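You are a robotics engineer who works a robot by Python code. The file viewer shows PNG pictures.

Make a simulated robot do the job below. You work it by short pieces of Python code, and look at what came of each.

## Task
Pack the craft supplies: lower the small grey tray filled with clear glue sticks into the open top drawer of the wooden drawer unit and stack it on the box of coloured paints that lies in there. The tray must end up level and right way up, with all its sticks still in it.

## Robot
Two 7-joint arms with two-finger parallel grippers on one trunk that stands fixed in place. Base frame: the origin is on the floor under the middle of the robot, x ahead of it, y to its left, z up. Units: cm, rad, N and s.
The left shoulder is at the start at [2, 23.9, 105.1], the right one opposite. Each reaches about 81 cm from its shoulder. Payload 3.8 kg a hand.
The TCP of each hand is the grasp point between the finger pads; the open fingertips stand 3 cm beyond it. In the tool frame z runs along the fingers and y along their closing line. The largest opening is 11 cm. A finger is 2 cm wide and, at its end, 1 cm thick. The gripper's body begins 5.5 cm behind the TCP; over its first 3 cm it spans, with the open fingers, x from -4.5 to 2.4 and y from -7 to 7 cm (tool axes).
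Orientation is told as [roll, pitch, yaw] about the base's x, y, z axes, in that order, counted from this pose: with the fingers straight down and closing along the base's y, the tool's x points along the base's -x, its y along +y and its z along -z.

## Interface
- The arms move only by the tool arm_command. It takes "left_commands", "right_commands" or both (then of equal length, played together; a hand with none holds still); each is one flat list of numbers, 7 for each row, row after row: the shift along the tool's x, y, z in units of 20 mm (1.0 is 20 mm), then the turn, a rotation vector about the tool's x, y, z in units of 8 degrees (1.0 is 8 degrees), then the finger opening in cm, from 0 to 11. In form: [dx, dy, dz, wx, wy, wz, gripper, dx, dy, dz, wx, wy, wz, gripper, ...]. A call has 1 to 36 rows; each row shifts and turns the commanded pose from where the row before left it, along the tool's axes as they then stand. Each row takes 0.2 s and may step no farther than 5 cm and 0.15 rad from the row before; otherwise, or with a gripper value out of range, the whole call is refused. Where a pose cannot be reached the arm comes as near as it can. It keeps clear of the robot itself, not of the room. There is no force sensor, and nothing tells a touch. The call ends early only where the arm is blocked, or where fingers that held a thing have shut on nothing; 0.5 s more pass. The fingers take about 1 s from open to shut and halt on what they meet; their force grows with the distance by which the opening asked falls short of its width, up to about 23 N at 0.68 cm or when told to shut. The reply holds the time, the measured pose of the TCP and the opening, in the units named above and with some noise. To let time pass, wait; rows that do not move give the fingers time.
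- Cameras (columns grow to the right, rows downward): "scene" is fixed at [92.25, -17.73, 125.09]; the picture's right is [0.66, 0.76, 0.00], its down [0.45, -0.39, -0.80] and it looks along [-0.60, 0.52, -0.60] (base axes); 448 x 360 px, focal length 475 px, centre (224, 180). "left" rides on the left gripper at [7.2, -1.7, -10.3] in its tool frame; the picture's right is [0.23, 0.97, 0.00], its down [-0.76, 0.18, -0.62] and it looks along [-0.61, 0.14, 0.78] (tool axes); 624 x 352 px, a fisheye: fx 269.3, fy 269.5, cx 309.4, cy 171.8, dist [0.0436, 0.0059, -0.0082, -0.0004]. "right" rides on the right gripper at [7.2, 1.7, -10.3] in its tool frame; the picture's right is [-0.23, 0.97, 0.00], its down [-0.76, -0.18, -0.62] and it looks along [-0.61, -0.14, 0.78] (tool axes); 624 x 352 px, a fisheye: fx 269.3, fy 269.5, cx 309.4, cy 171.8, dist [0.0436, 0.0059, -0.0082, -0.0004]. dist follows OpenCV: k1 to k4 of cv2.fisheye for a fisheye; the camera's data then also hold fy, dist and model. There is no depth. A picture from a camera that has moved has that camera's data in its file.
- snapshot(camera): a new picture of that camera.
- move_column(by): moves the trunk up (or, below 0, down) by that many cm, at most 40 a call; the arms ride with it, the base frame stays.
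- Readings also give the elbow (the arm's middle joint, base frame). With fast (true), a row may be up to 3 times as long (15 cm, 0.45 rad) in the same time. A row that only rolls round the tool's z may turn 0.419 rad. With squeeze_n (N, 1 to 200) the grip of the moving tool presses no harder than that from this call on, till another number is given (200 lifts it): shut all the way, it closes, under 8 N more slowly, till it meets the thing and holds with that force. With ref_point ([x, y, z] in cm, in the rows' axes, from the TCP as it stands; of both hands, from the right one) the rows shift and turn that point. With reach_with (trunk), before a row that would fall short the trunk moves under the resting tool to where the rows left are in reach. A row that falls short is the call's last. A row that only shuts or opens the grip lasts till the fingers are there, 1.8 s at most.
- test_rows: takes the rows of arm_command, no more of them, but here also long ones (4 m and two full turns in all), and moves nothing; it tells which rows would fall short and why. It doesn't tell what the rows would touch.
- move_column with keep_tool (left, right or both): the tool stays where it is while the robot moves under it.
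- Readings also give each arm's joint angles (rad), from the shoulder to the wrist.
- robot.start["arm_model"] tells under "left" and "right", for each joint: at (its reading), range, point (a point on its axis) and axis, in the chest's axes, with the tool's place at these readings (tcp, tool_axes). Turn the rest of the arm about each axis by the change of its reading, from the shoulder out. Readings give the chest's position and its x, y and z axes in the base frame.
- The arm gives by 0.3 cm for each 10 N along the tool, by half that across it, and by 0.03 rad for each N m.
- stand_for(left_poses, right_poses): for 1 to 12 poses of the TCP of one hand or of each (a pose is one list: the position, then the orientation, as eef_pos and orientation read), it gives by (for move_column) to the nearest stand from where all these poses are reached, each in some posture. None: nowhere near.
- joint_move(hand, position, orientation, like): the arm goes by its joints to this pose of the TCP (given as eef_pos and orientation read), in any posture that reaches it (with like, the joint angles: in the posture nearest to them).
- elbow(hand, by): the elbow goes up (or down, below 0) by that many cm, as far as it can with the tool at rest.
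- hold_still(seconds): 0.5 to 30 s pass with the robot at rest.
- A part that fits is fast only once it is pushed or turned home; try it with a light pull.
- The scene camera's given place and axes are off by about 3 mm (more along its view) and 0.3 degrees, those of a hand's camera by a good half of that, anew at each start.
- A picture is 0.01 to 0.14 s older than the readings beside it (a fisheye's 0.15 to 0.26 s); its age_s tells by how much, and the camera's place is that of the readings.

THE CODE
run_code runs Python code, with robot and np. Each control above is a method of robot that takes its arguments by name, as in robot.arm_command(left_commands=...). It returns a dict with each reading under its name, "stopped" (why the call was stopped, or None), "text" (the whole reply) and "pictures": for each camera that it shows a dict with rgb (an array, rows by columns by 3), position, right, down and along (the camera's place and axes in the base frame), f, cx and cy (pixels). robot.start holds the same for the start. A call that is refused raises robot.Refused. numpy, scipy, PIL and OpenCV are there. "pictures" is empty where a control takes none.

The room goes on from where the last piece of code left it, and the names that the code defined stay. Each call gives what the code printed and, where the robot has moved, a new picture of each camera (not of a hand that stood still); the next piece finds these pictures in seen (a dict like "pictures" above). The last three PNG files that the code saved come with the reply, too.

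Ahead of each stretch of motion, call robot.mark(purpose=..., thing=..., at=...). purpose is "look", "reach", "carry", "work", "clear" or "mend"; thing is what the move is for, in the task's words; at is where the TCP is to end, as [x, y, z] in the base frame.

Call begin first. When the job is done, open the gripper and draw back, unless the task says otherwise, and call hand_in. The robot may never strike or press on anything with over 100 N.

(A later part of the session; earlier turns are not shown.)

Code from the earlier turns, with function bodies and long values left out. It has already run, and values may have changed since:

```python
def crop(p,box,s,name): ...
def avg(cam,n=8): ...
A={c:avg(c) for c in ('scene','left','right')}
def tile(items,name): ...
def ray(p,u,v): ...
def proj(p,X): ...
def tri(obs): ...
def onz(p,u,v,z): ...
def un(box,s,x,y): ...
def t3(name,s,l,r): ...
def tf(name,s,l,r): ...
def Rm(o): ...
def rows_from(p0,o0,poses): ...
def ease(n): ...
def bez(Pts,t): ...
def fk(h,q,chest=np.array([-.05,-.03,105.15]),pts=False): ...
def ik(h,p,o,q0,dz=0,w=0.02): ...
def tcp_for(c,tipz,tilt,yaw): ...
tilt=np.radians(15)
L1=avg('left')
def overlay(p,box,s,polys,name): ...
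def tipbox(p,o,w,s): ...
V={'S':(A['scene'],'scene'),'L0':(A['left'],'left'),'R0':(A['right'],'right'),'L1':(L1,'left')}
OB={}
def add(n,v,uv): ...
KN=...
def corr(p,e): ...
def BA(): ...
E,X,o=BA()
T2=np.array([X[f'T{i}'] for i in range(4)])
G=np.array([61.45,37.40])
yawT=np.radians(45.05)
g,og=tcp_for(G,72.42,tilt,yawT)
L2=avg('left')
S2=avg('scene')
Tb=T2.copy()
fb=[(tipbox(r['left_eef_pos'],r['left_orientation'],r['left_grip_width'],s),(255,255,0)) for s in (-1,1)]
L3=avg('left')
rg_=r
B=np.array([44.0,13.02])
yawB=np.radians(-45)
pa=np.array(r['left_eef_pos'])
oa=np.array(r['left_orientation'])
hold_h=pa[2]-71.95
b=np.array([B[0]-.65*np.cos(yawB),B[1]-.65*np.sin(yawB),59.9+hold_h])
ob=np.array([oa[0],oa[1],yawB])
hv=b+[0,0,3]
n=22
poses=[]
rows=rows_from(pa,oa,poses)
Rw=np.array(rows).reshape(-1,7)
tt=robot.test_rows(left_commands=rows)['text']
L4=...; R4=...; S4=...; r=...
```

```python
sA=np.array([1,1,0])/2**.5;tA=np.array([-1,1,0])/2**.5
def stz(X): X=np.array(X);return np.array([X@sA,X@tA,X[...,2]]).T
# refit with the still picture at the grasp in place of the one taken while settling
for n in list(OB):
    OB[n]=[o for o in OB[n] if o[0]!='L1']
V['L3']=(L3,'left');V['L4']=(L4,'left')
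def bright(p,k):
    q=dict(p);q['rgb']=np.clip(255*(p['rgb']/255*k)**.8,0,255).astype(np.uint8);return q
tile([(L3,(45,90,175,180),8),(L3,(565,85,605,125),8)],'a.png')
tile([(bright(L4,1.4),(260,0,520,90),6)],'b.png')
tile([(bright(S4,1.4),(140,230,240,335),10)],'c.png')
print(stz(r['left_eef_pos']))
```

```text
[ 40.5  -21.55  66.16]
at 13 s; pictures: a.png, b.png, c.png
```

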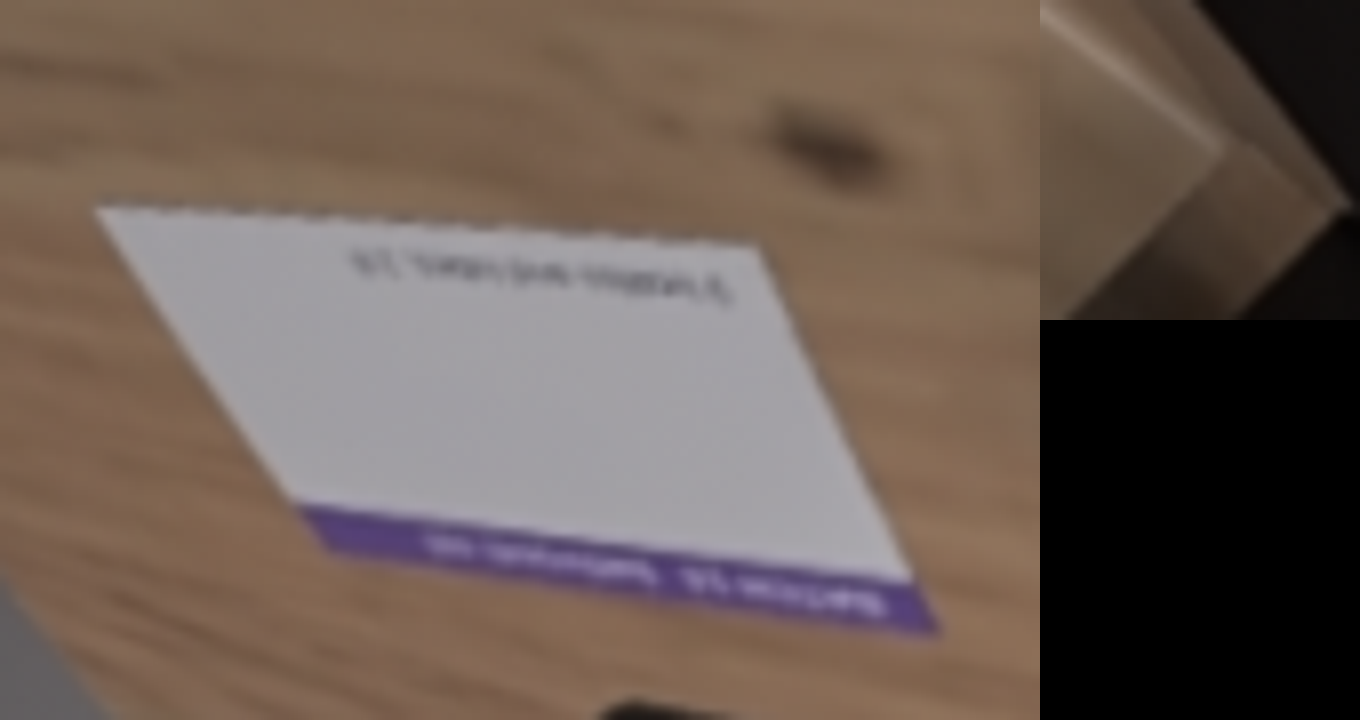

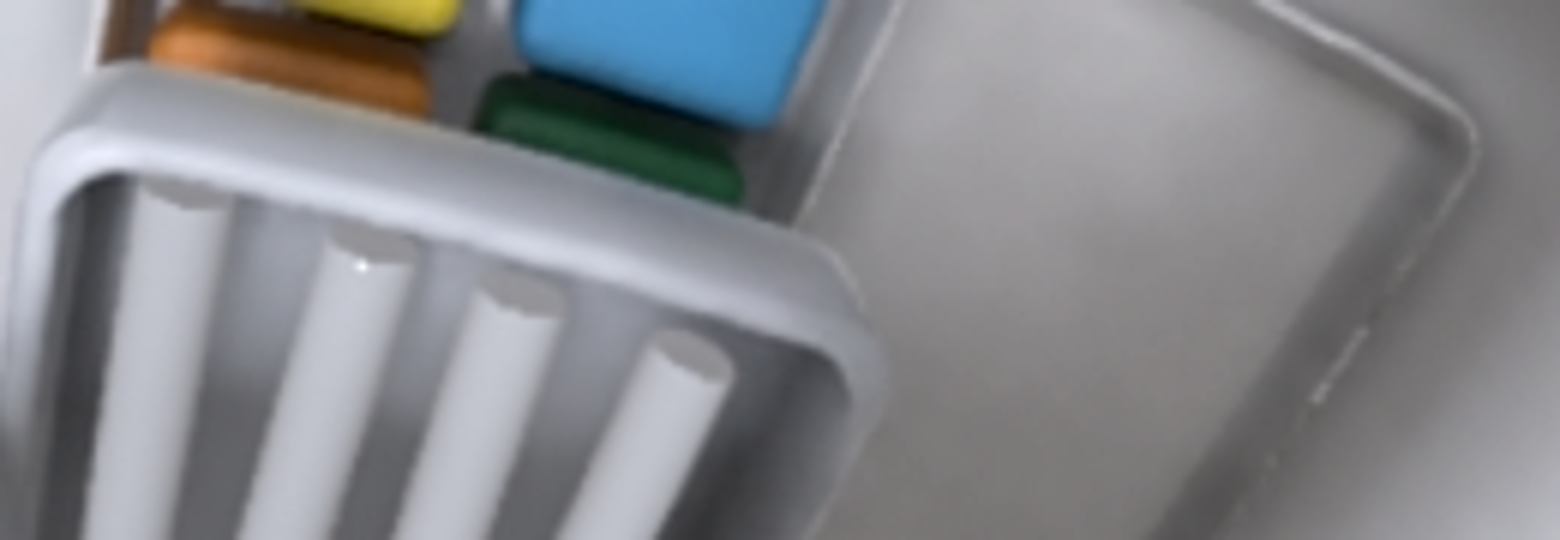

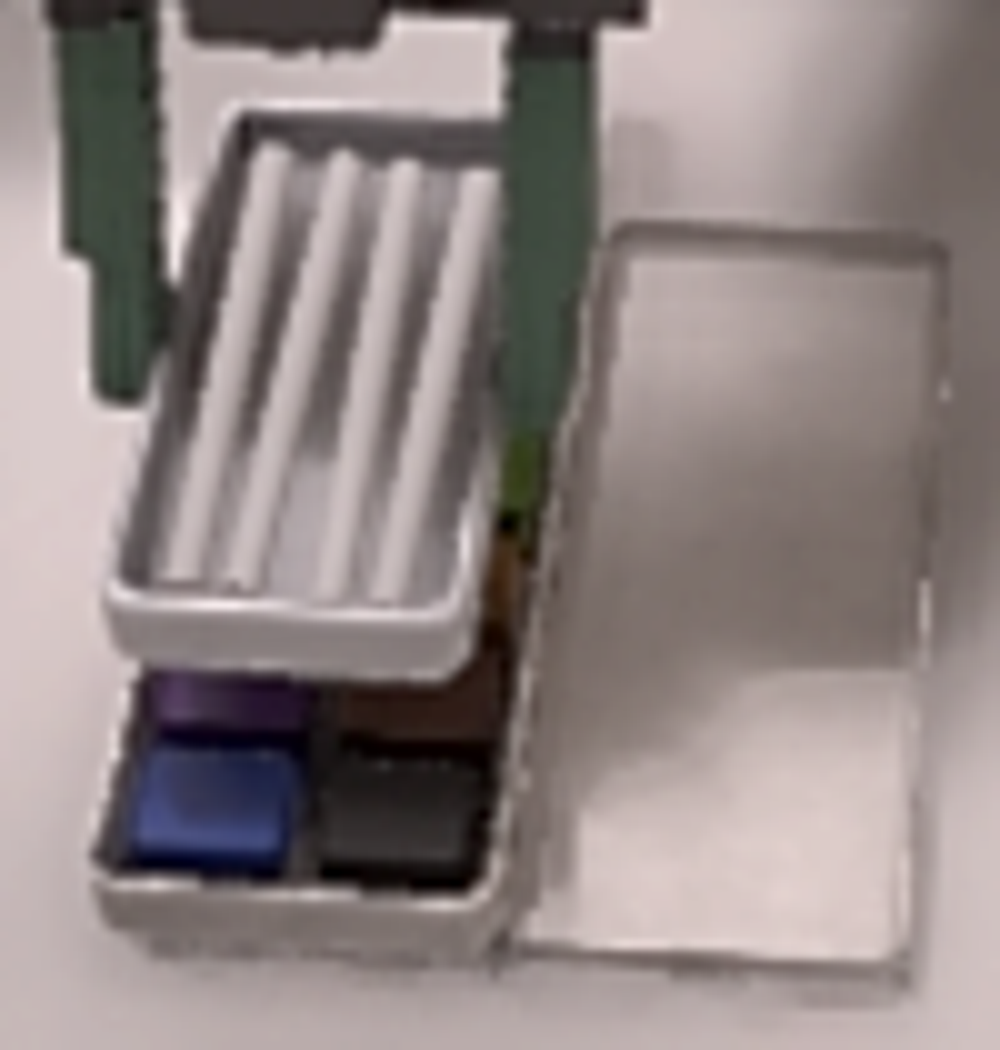

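```python
for n,q in [('knot',(828,150)),('c0',(757,243)),('c1',(943,638)),('c2',(328,552)),('c3',(92,205))]: add(n,'L3',un((45,90),8,*q))
add('corner','L3',un((565,85),8,1225-1040,148))
for i,q in enumerate([(1027,232),(729,793),(397,738),(475,93)]): add(f'T{i}','L3',un((150,0),4,*q))
add('lid1','L4',un((260,0),6,1476,128))
V['L1']=(L1,'left')
Rl4=Rm(r['left_orientation']);pl4=np.array(r['left_eef_pos'])
KN=KN[:1]+[('S',pl4+Rl4@[.3,-3.5,3],un((140,230),10,122,403),1.)]
E,X,o=BA();print(o.x[:18],np.std(o.fun))
for n in X:print(n,stz(X[n]))
cL=corr(L4,E['left']);cS=corr(S4,E['scene']);cR=corr(R4,E['right'])
zr=np.mean([X['b1'][2],X['b2'][2],X['b3'][2]])+.05;zt=np.mean([X[f'T{i}'][2] for i in range(4)])+r['left_eef_pos'][2]-rg_['left_eef_pos'][2]
print('zr',zr,'zt',zt)
print('L box',stz([onz(cL,*un((260,0),6,*q),zr) for q in [(100,5),(92,60),(897,5),(797,222)]]))
print('L pans',stz([onz(cL,*un((260,0),6,*q),zr-.25) for q in [(150,50),(432,105),(472,122),(745,190)]]))
print('L tray',stz([onz(cL,*un((150,0),4,*q),zt) for q in [(452,150),(394,700),(1020,292),(745,770),(750,140),(560,775)]]))
print('S box',stz([onz(cS,*un((140,230),10,*q),zr) for q in [(92,850),(130,700),(497,870),(545,520)]]))
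print('S tray',stz([onz(cS,*un((140,230),10,*q),zt) for q in [(104,580),(228,130),(472,590),(492,480),(290,612),(380,110)]]))
print('R box',stz([onz(cR,*un((335,0),8,*q),zr) for q in [(135,402),(440,5),(385,572)]]))
print('R tray',stz([onz(cR,*un((335,0),8,*q),zt) for q in [(245,380),(385,205),(478,540),(565,430)]]))
```

```text
[-0.12  0.66  0.82  0.46  1.15 -0.41  1.77  1.88  0.38  0.16 -0.29  0.56
  1.19  0.12  0.79  0.11 -0.1   0.74] 0.5399460813675262
T0 [ 64.23 -13.96  73.71]
T1 [ 75.75 -13.82  73.6 ]
T2 [ 75.8  -19.72  73.63]
T3 [ 64.28 -19.62  73.65]
red [ 39.09 -20.45  59.86]
crim [ 39.09 -22.96  59.85]
purple [ 39.06 -25.46  59.81]
dblue [ 39.07 -27.92  59.78]
lblue [ 42.23 -15.44  59.81]
dgreen [ 42.24 -17.94  59.85]
lgreen [ 42.22 -20.46  59.85]
ochre [ 42.2  -22.97  59.85]
brown [ 42.18 -25.42  59.8 ]
b1 [ 37.37 -29.66  60.03]
b2 [ 43.83 -29.67  59.82]
b3 [ 43.8  -13.68  60.06]
lid1 [ 50.69 -13.71  59.15]
knot [ 71.57 -26.89  72.18]
c0 [ 72.79 -27.88  72.19]
c1 [ 78.32 -27.33  72.18]
c2 [ 79.15 -35.84  72.2 ]
c3 [ 73.71 -36.43  72.19]
corner [62.35  0.1  72.15]
blot [77.87 33.88 75.55]
zr 60.016335428833706 zt 64.40907644586278
L box [[ 37.59 -16.85  60.02]
 [ 37.6  -17.38  60.02]
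 [ 44.19 -14.93  60.02]
 [ 44.17 -17.22  60.02]]
L pans [[ 38.07 -17.28  59.77]
 [ 40.65 -17.21  59.77]
 [ 41.04 -17.27  59.77]
 [ 43.66 -17.17  59.77]]
L tray [[ 37.76 -16.92  64.41]
 [ 37.67 -26.54  64.41]
 [ 43.8  -16.94  64.41]
 [ 43.69 -26.79  64.41]
 [ 40.56 -16.13  64.41]
 [ 40.66 -27.94  64.41]]
S box [[ 37.28 -29.25  60.02]
 [ 37.33 -26.16  60.02]
 [ 43.98 -29.17  60.02]
 [ 43.88 -21.72  60.02]]
S tray [[ 37.5  -27.28  64.41]
 [ 37.73 -16.89  64.41]
 [ 43.47 -27.06  64.41]
 [ 43.5  -24.72  64.41]
 [ 40.61 -27.72  64.41]
 [ 40.38 -16.19  64.41]]
R box [[ 37.06 -29.13  60.02]
 [ 37.29 -18.5   60.02]
 [ 43.96 -29.06  60.02]]
R tray [[ 37.47 -27.07  64.41]
 [ 37.63 -22.72  64.41]
 [ 43.36 -26.92  64.41]
 [ 43.35 -24.06  64.41]]
at 13 s; pictures: none, as the robot has not moved
```

```python
pa=np.array(r['left_eef_pos']);oa=np.array(r['left_orientation'])
tg=pa+.11*sA+.25*tA+[0,0,-2.85];ot=oa+[0.001,0.003,0.003]
poses=[(pa+(tg-pa)*s,oa+(ot-oa)*s,0) for s in ease(7)];poses.append(poses[-1])
robot.mark(purpose='carry',thing='small grey tray of glue sticks',at=[float(x) for x in tg])
r=robot.arm_command(left_commands=rows_from(pa,oa,poses));print(tg,r['text'])
L5=avg('left');S5=avg('scene');R5=avg('right')
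tile([(bright(L5,1.4),(200,0,540,220),4)],'a.png');tile([(bright(S5,1.4),(140,230,240,335),10)],'b.png');tile([(bright(R5,1.3),(335,0,475,100),8)],'c.png')
```

```text
[43.77 13.65 63.31] clock: 14.2
left_eef_pos: [43.48, 13.57, 63.42]
left_orientation: [0.0, -0.27, -0.787]
left_grip_width: 5.96
left_joint angles: [0.85, 0.653, -1.342, 1.716, 0.911, -1.168, 0.271]
left_elbow: [22.97, 41.21, 87.84]
right_eef_pos: [42.16, -1.03, 96.12]
right_orientation: [0.0, 0.0, 0.002]
right_grip_width: 11.0
right_joint angles: [1.583, 0.227, -1.281, 1.609, -1.548, 1.862, -1.754]
right_elbow: [34.06, -28.43, 106.4]
left joints allow a turn about the tool's z of: [3.84, -3.84]
trunk travel left (down, up): [-14.8, 42.2]
chest position: [0.04, -0.01, 105.15]
chest axes: [[1.0, 0.0, -0.0001], [0.0, 1.0, 0.0], [0.0001, 0.0, 1.0]]
at 14 s; pictures: scene, left, a.png, b.png, c.png
```

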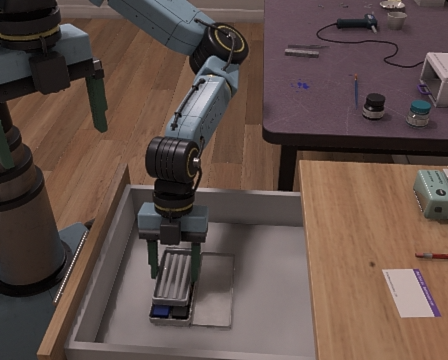

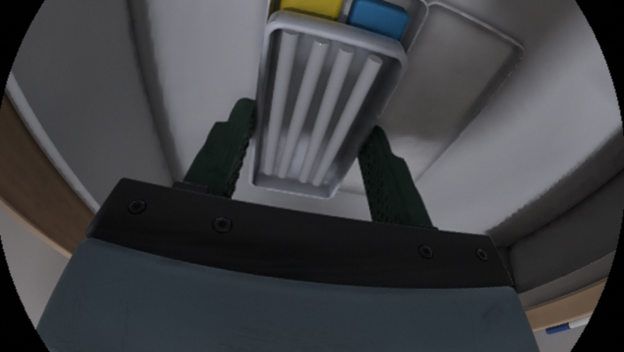

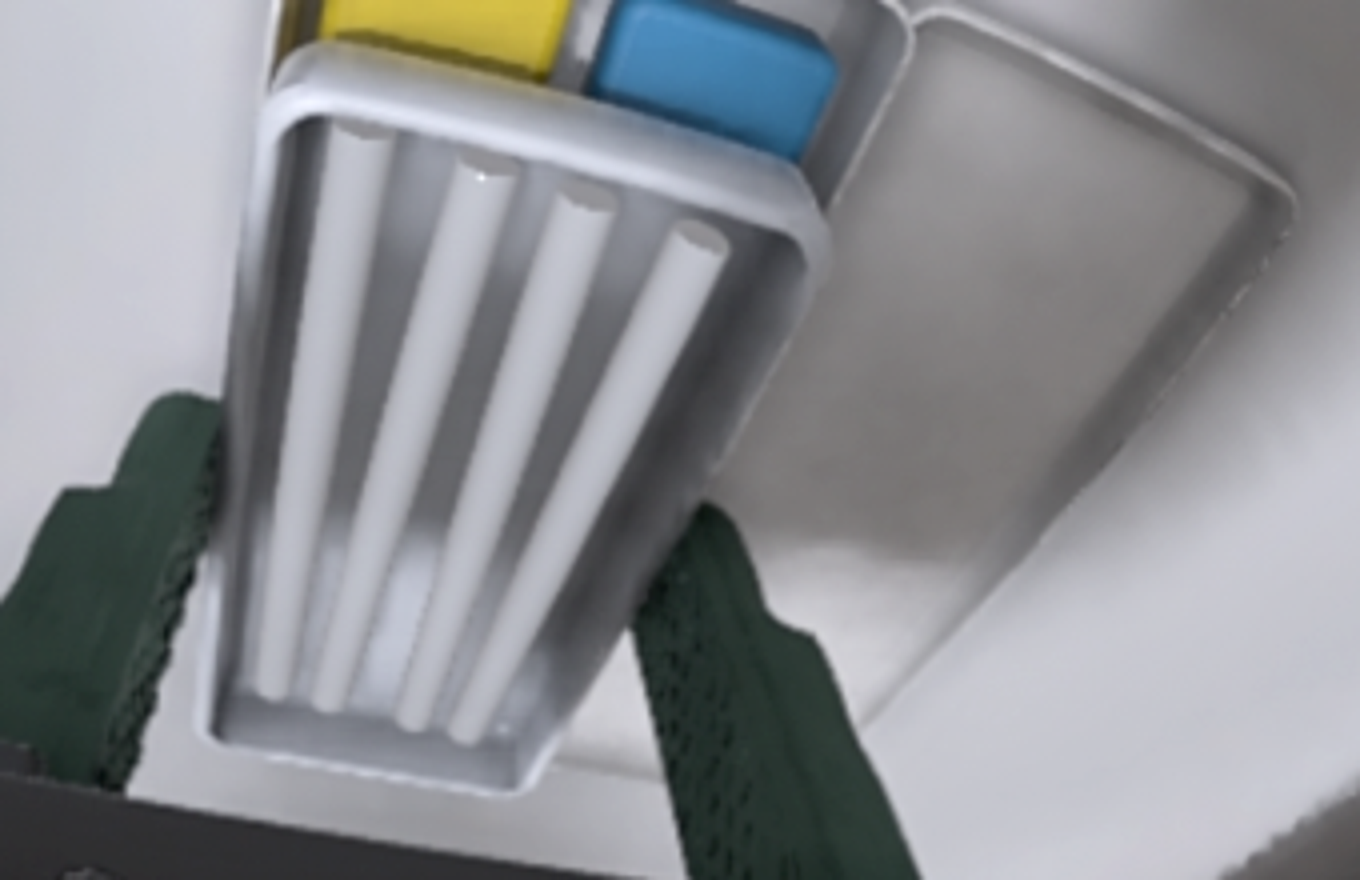

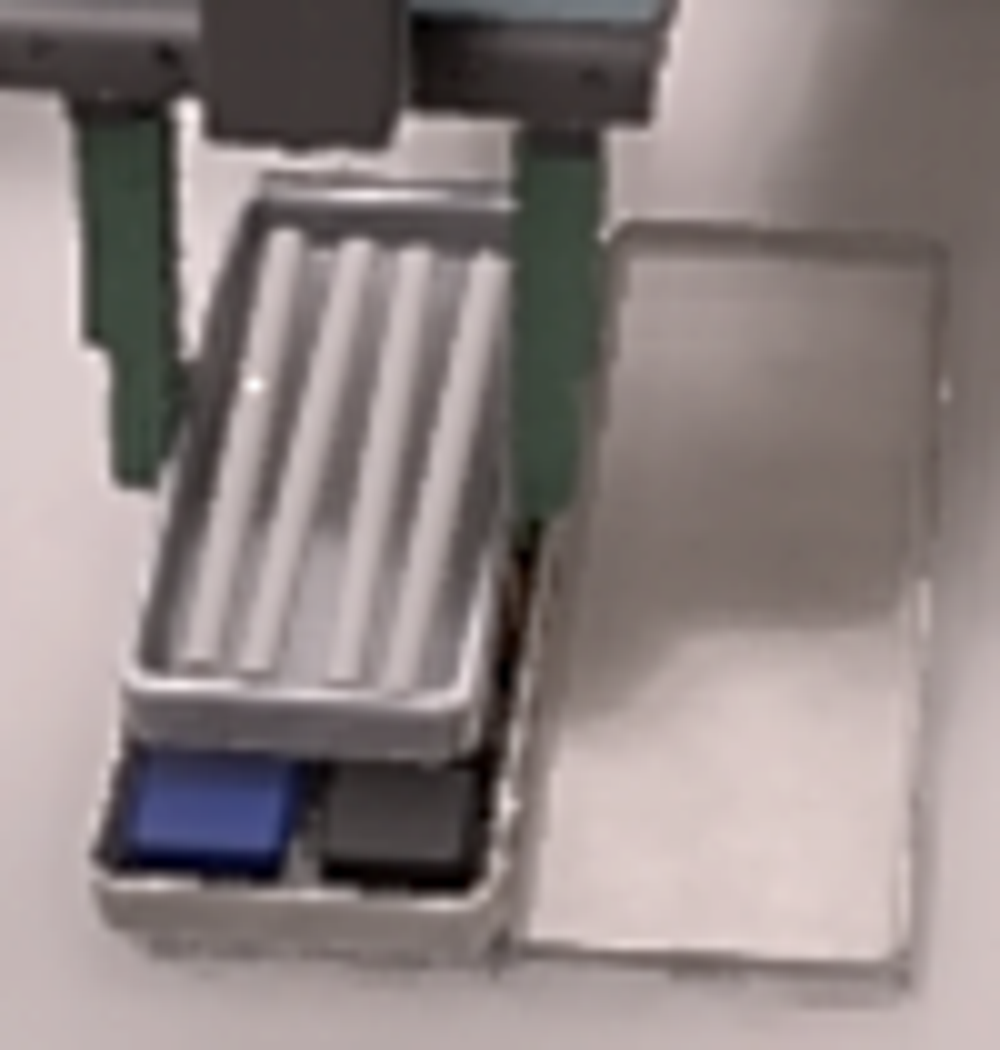

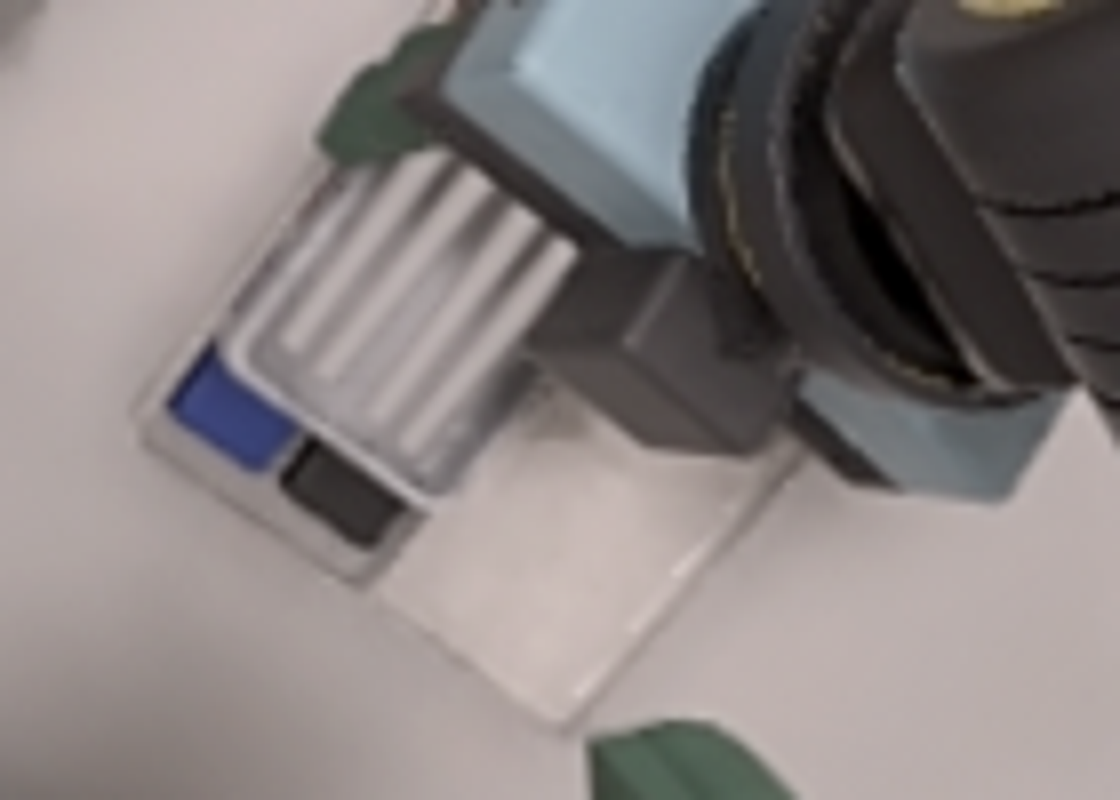

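```python
cL=corr(L5,E['left']);cS=corr(S5,E['scene']);cR=corr(R5,E['right'])
zt=np.mean([X[f'T{i}'][2] for i in range(4)])+r['left_eef_pos'][2]-rg_['left_eef_pos'][2];print(zt,stz(r['left_eef_pos']))
print('L box',stz([onz(cL,*un((200,0),4,*q),zr) for q in [(275,5),(268,75),(908,65),(832,208)]]))
print('L tray',stz([onz(cL,*un((150,0),4,*q),zt) for q in [(452,150),(394,700),(1020,292),(745,770),(750,140),(560,775)]]))
print('S tray',stz([onz(cS,*un((140,230),10,*q),zt) for q in [(123,665),(243,215),(478,680),(500,560)]]))
print('R tray',stz([onz(cR,*un((335,0),8,*q),zt) for q in [(238,335),(350,195),(462,485),(520,405)]]))
add('lid1','L5',un((200,0),4,1297,195));V['L5']=(L5,'left')
print(stz(tri([(corr(V[v][0],E[V[v][1]]),*uv) for v,uv in OB['lid1']])[0]))
```

```text
61.6690764458628 [ 40.34 -21.15  63.42]
L box [[ 37.51 -15.66  60.02]
 [ 37.54 -16.49  60.02]
 [ 44.18 -14.39  60.02]
 [ 44.13 -16.35  60.02]]
L tray [[ 37.71 -16.6   61.67]
 [ 37.61 -26.2   61.67]
 [ 43.73 -16.62  61.67]
 [ 43.62 -26.44  61.67]
 [ 40.5  -15.82  61.67]
 [ 40.6  -27.6   61.67]]
S tray [[ 37.47 -26.77  61.67]
 [ 37.71 -16.31  61.67]
 [ 43.4  -26.65  61.67]
 [ 43.45 -24.08  61.67]]
R tray [[ 37.58 -26.58  61.67]
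 [ 37.72 -22.9   61.67]
 [ 43.46 -26.37  61.67]
 [ 43.37 -24.24  61.67]]
[ 50.69 -13.76  59.14]
at 14 s; pictures: none, as the robot has not moved
```

```python
pa=np.array(r['left_eef_pos']);oa=np.array(r['left_orientation'])
tg=pa+.16*sA+[0,0,-.38]
poses=[(pa+.12*sA+[0,0,-.08],oa,0),(pa+.16*sA+[0,0,-.24],oa,0),(tg,oa,0)]
robot.mark(purpose='carry',thing='small grey tray of glue sticks',at=[float(x) for x in tg])
r=robot.arm_command(left_commands=rows_from(pa,oa,poses));print(tg,r['text'],stz(r['left_eef_pos']))
L6=avg('left');S6=avg('scene')
tile([(bright(L6,1.4),(200,0,540,220),4)],'a.png');tile([(bright(S6,1.4),(140,230,240,335),10)],'b.png')
```

```text
[43.59 13.68 63.04] clock: 15.0
left_eef_pos: [43.66, 13.86, 63.47]
left_orientation: [-0.012, -0.269, -0.784]
left_grip_width: 5.96
left_joint angles: [0.85, 0.654, -1.339, 1.705, 0.923, -1.161, 0.26]
left_elbow: [22.97, 41.21, 87.84]
right_eef_pos: [42.12, -1.04, 96.14]
right_orientation: [0.0, 0.0, 0.002]
right_grip_width: 11.0
right_joint angles: [1.581, 0.227, -1.281, 1.609, -1.548, 1.862, -1.754]
right_elbow: [34.06, -28.43, 106.4]
left joints allow a turn about the tool's z of: [3.84, -3.84]
trunk travel left (down, up): [-14.8, 42.2]
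chest position: [-0.0, -0.02, 105.16]
chest axes: [[1.0, 0.0, 0.0004], [0.0, 1.0, 0.0001], [-0.0004, -0.0001, 1.0]] [ 40.67 -21.07  63.47]
at 15 s; pictures: scene, a.png, b.png
```

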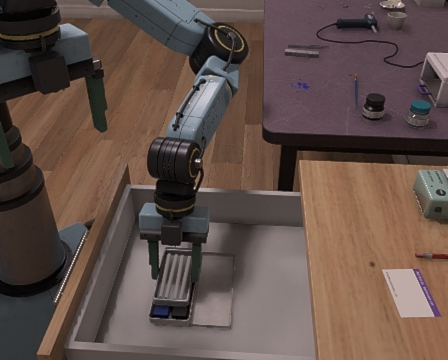

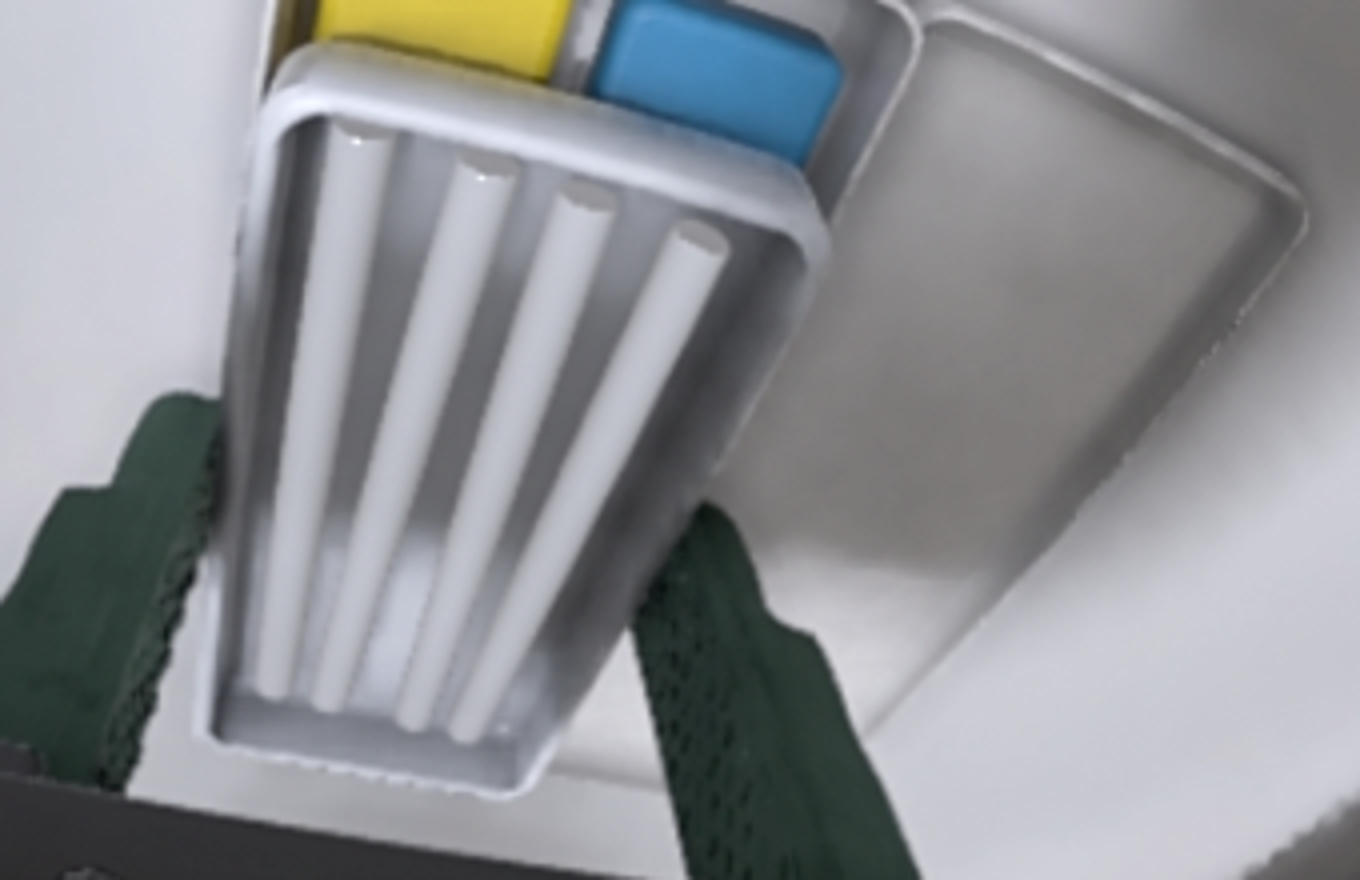

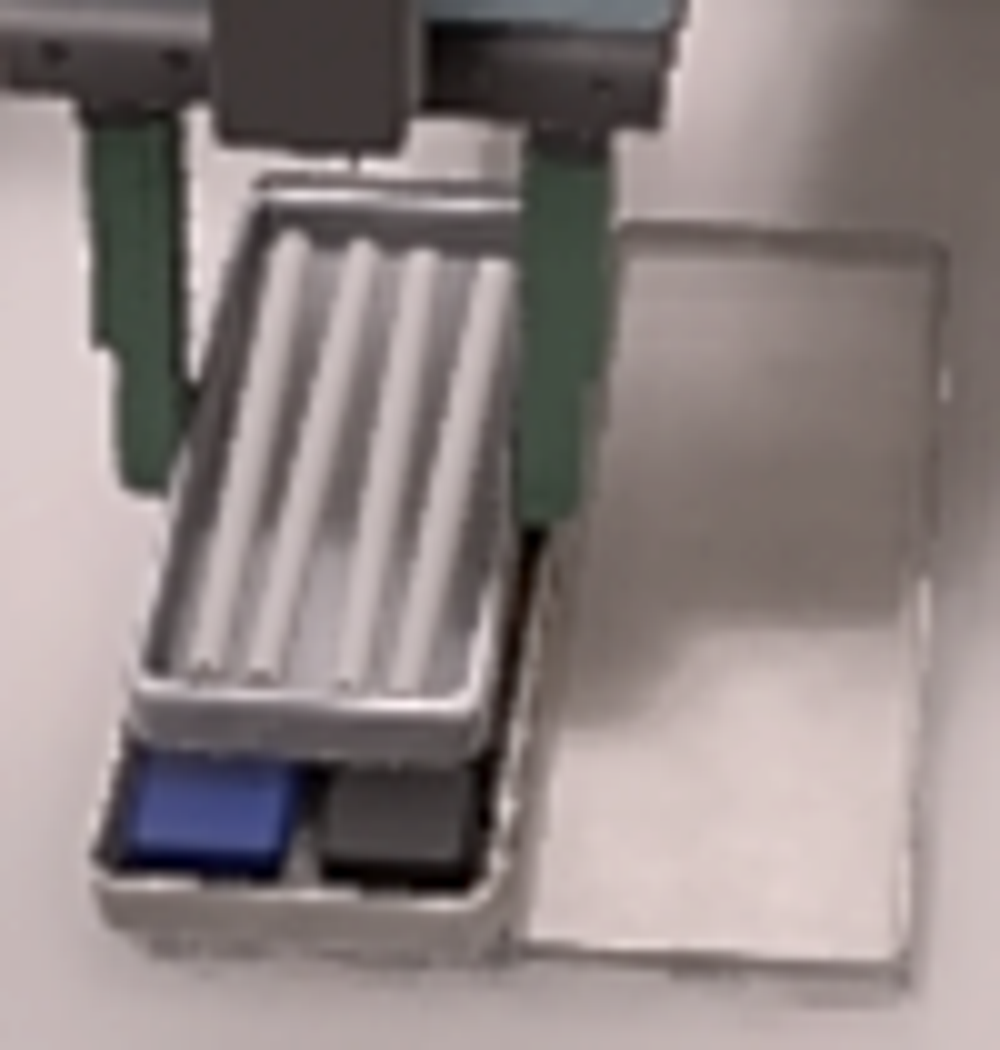

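```python
pa=np.array(r['left_eef_pos']);oa=np.array(r['left_orientation'])
out=np.array([42.,26.,86.])
robot.mark(purpose='clear',thing='small grey tray of glue sticks',at=[float(x) for x in out])
poses=[(pa+[0,0,.2],oa,6.6),(pa+[0,0,.3],oa,7.8),(pa+[0,0,.4],oa,7.8)]
r=robot.arm_command(left_commands=rows_from(pa,oa,poses));print(r['text'],stz(r['left_eef_pos']))
L7=avg('left');S7=avg('scene')
tile([(bright(L7,1.4),(200,0,540,220),4)],'a.png');tile([(bright(S7,1.4),(140,230,240,335),10)],'b.png')
```

```text
clock: 15.8
left_eef_pos: [43.72, 13.79, 63.41]
left_orientation: [-0.001, -0.27, -0.787]
left_grip_width: 7.84
left_joint angles: [0.85, 0.654, -1.34, 1.705, 0.915, -1.162, 0.262]
left_elbow: [22.97, 41.21, 87.84]
right_eef_pos: [42.16, -1.02, 96.12]
right_orientation: [0.0, 0.0, 0.002]
right_grip_width: 11.0
right_joint angles: [1.583, 0.227, -1.281, 1.609, -1.548, 1.862, -1.754]
right_elbow: [34.06, -28.43, 106.4]
left joints allow a turn about the tool's z of: [3.84, -3.84]
trunk travel left (down, up): [-14.8, 42.2]
chest position: [0.04, -0.01, 105.15]
chest axes: [[1.0, 0.0, -0.0001], [0.0, 1.0, 0.0], [0.0001, 0.0, 1.0]] [ 40.67 -21.16  63.41]
at 16 s; pictures: scene, left, a.png, b.png
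```

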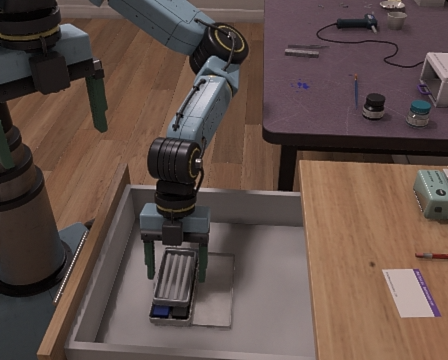

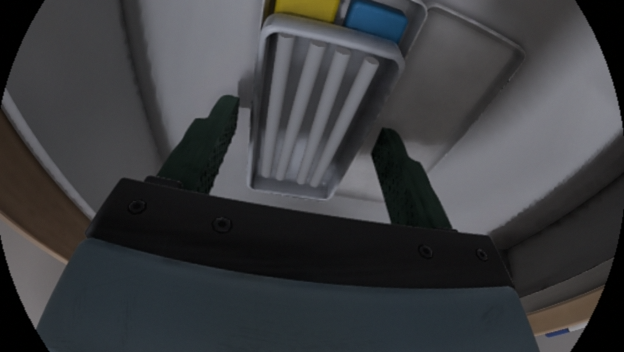

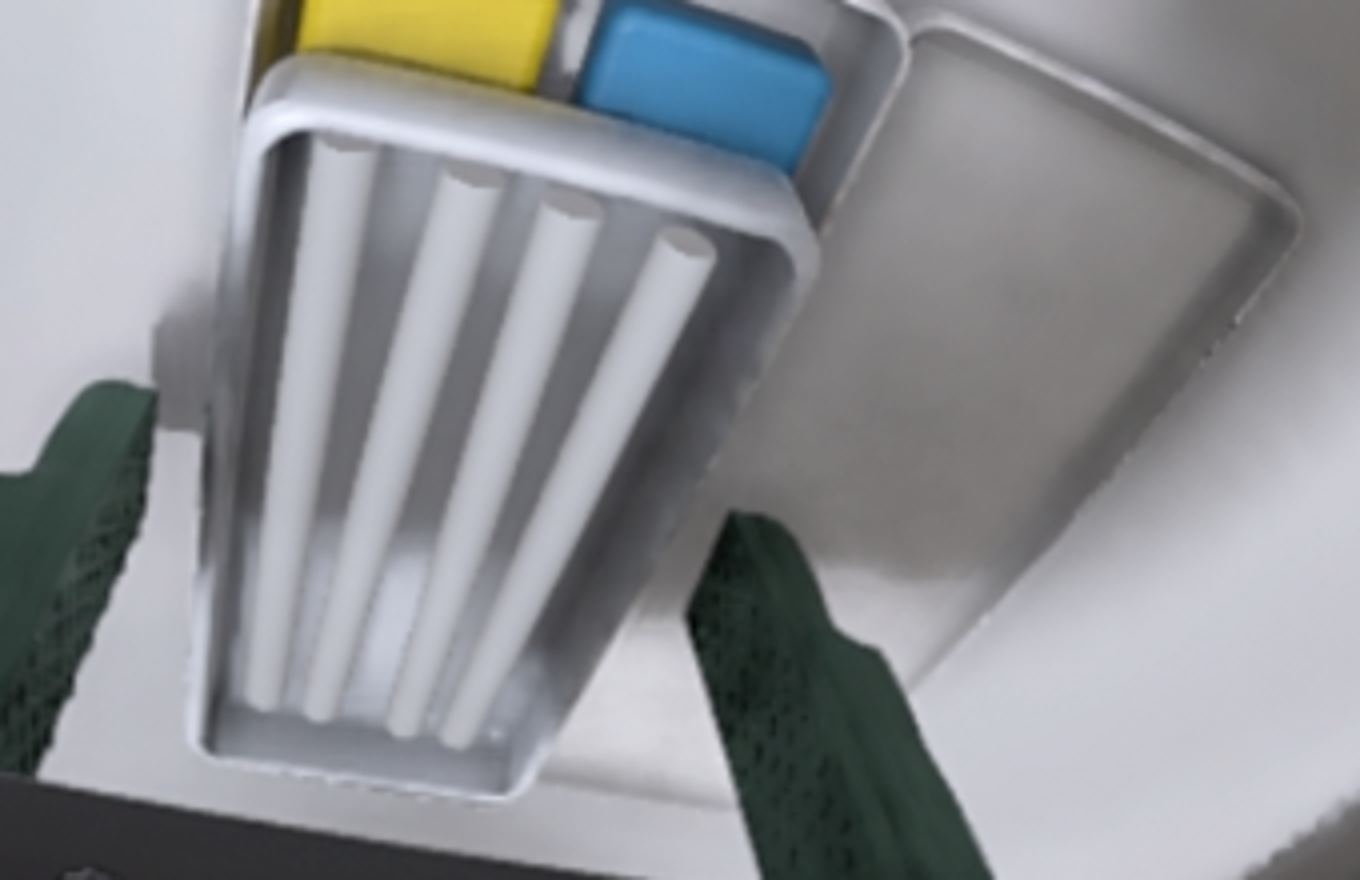

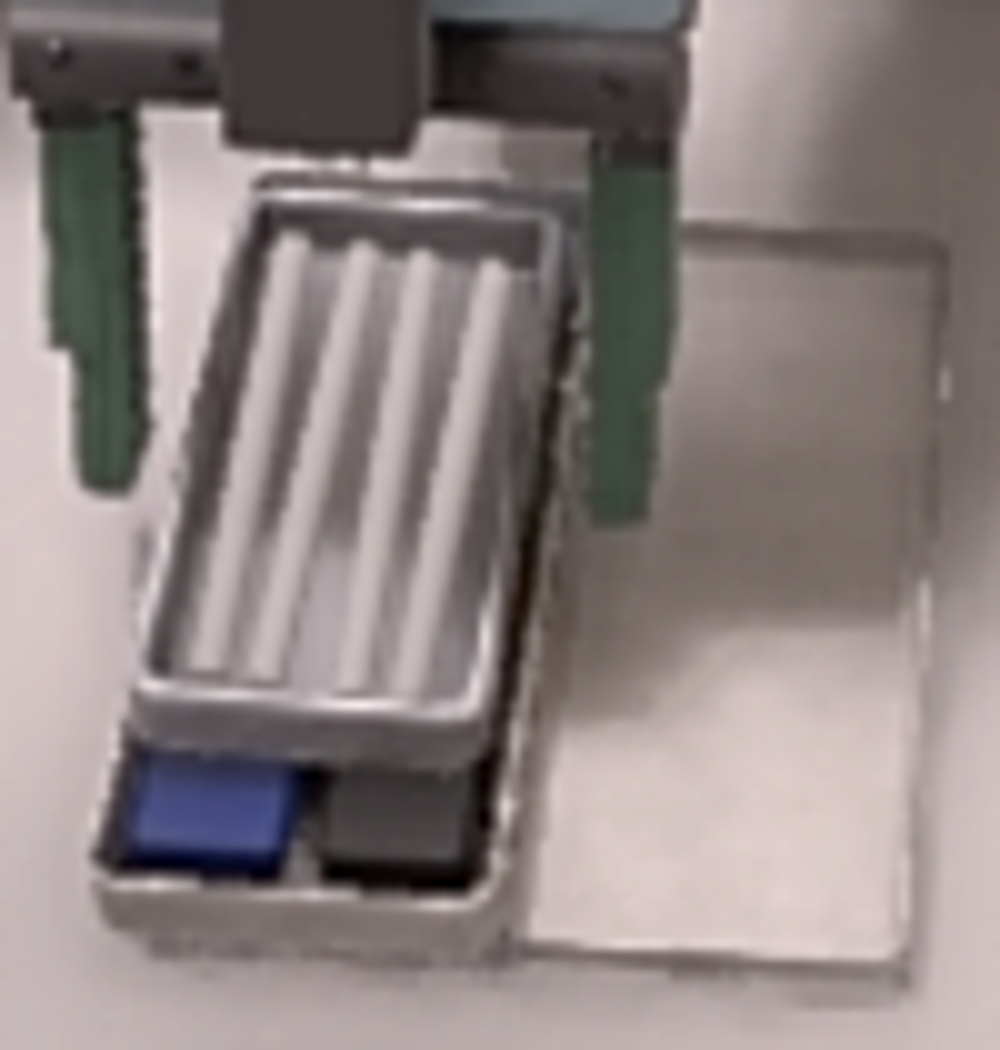

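```python
pa=np.array(r['left_eef_pos']);oa=np.array(r['left_orientation'])
out=np.array([41.,26.,83.])
robot.mark(purpose='clear',thing='small grey tray of glue sticks',at=[float(x) for x in out])
poses=[(bez([pa,pa+[0,0,7],[42,20,76],out],s),oa,7.8 if s<.2 else 11) for s in ease(10)];poses.append(poses[-1])
rows=rows_from(pa,oa,poses);tt=robot.test_rows(left_commands=rows)['text'];print(tt)
if 'every row' in tt:
    r=robot.arm_command(left_commands=rows);print(r['text'])
    L8=avg('left');S8=avg('scene');R8=avg('right')
    tile([(bright(S8,1.3),(140,230,240,335),10)],'a.png');tile([(bright(R8,1.2),(335,0,475,100),8)],'b.png');tile([(A['scene'],(0,0,448,360),2),(S8,(0,0,448,360),2)],'c.png')
```

```text
every row is in reach
clock: 18.2
left_eef_pos: [40.55, 26.06, 83.14]
left_orientation: [0.002, -0.265, -0.788]
left_grip_width: 11.0
left_joint angles: [1.079, 1.117, -1.108, 2.114, 1.356, -1.428, 0.15]
left_elbow: [17.07, 51.76, 98.42]
right_eef_pos: [42.15, -1.03, 96.12]
right_orientation: [0.0, 0.0, 0.002]
right_grip_width: 11.0
right_joint angles: [1.583, 0.227, -1.281, 1.609, -1.546, 1.864, -1.756]
right_elbow: [34.06, -28.43, 106.4]
left joints allow a turn about the tool's z of: [3.142, -2.793]
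trunk travel left (down, up): [-14.8, 42.2]
chest position: [0.03, -0.01, 105.12]
chest axes: [[1.0, 0.0, 0.0], [0.0, 1.0, 0.0], [0.0, 0.0, 1.0]]
at 18 s; pictures: scene, left, a.png, b.png, c.png
```

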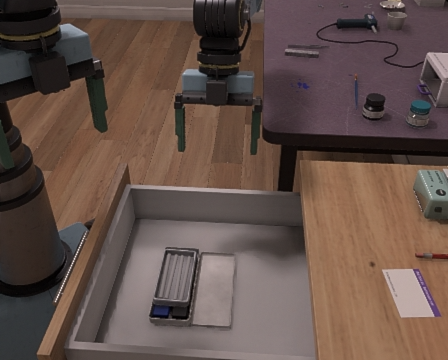

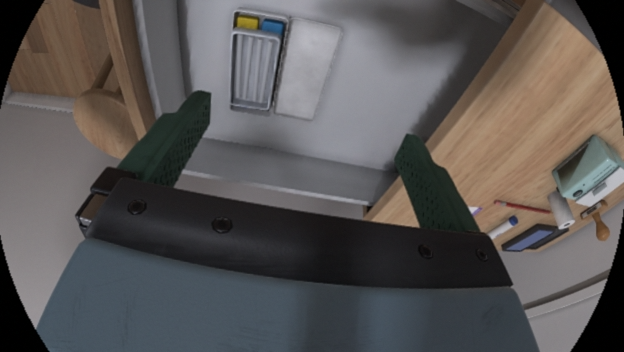

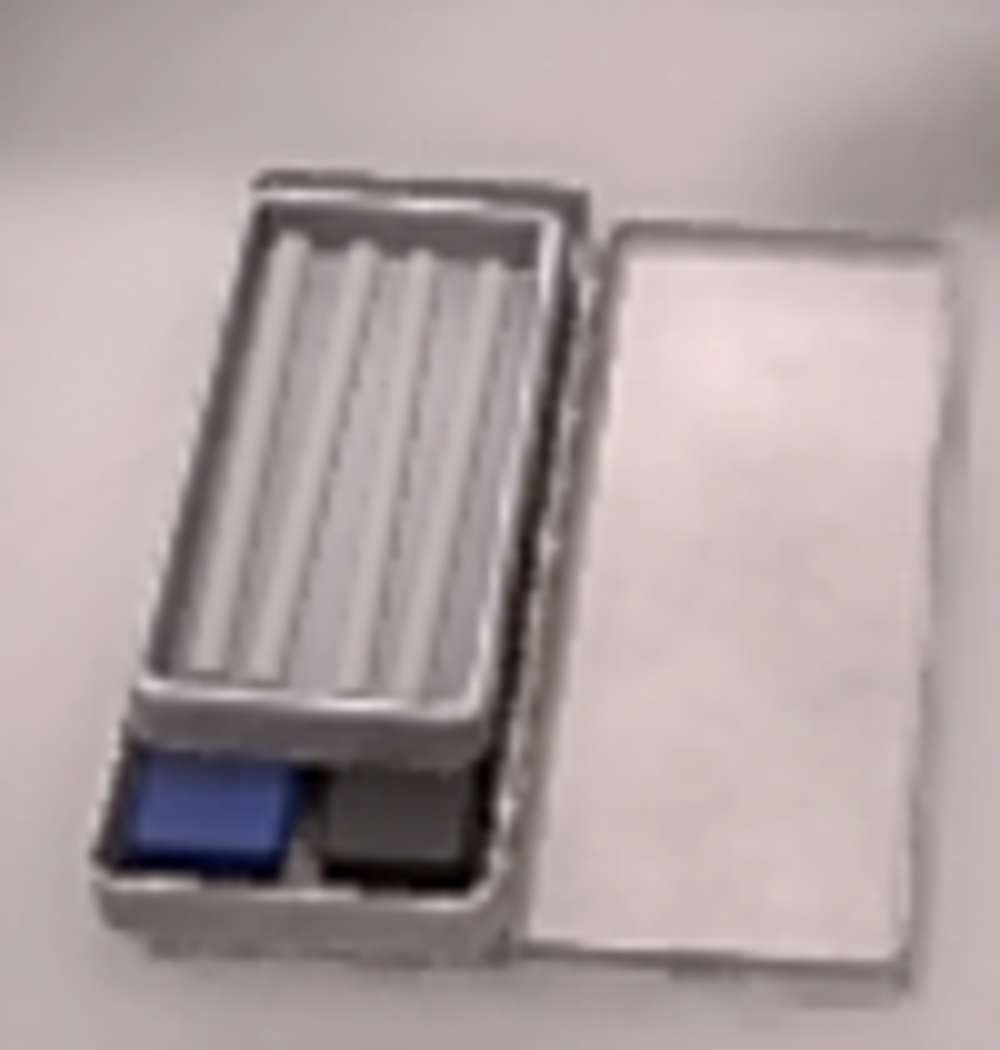

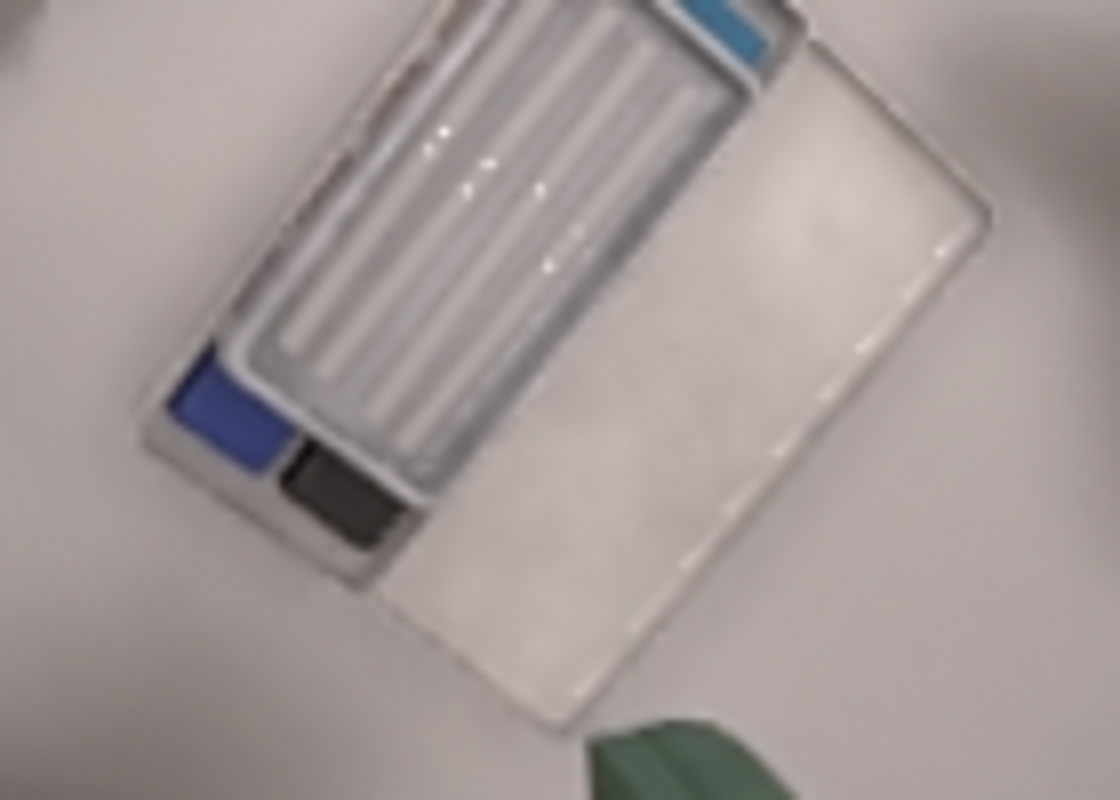

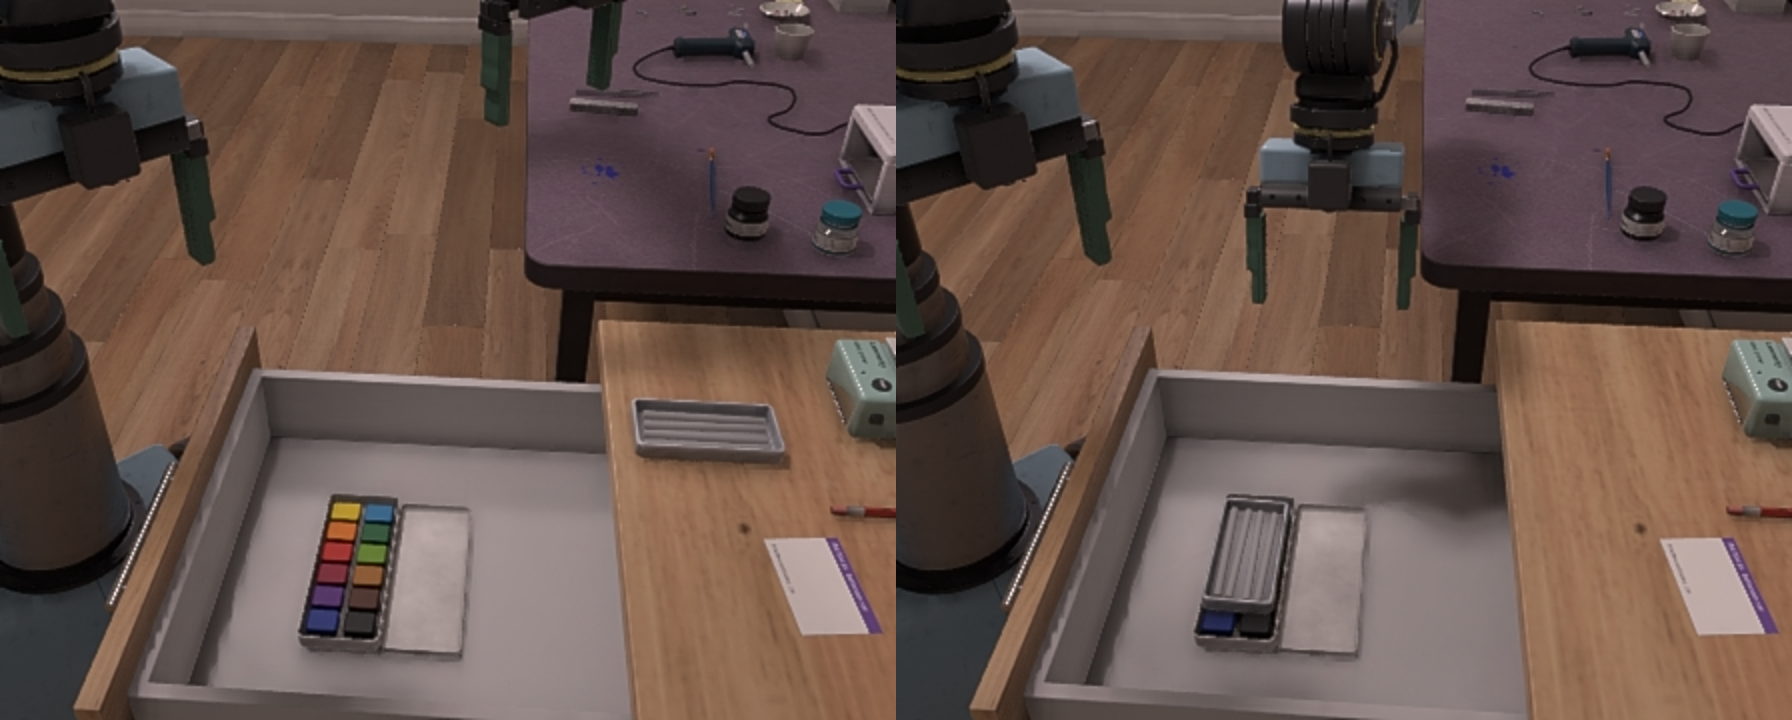

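Request:
hand_in()

```text
Handed in.
```

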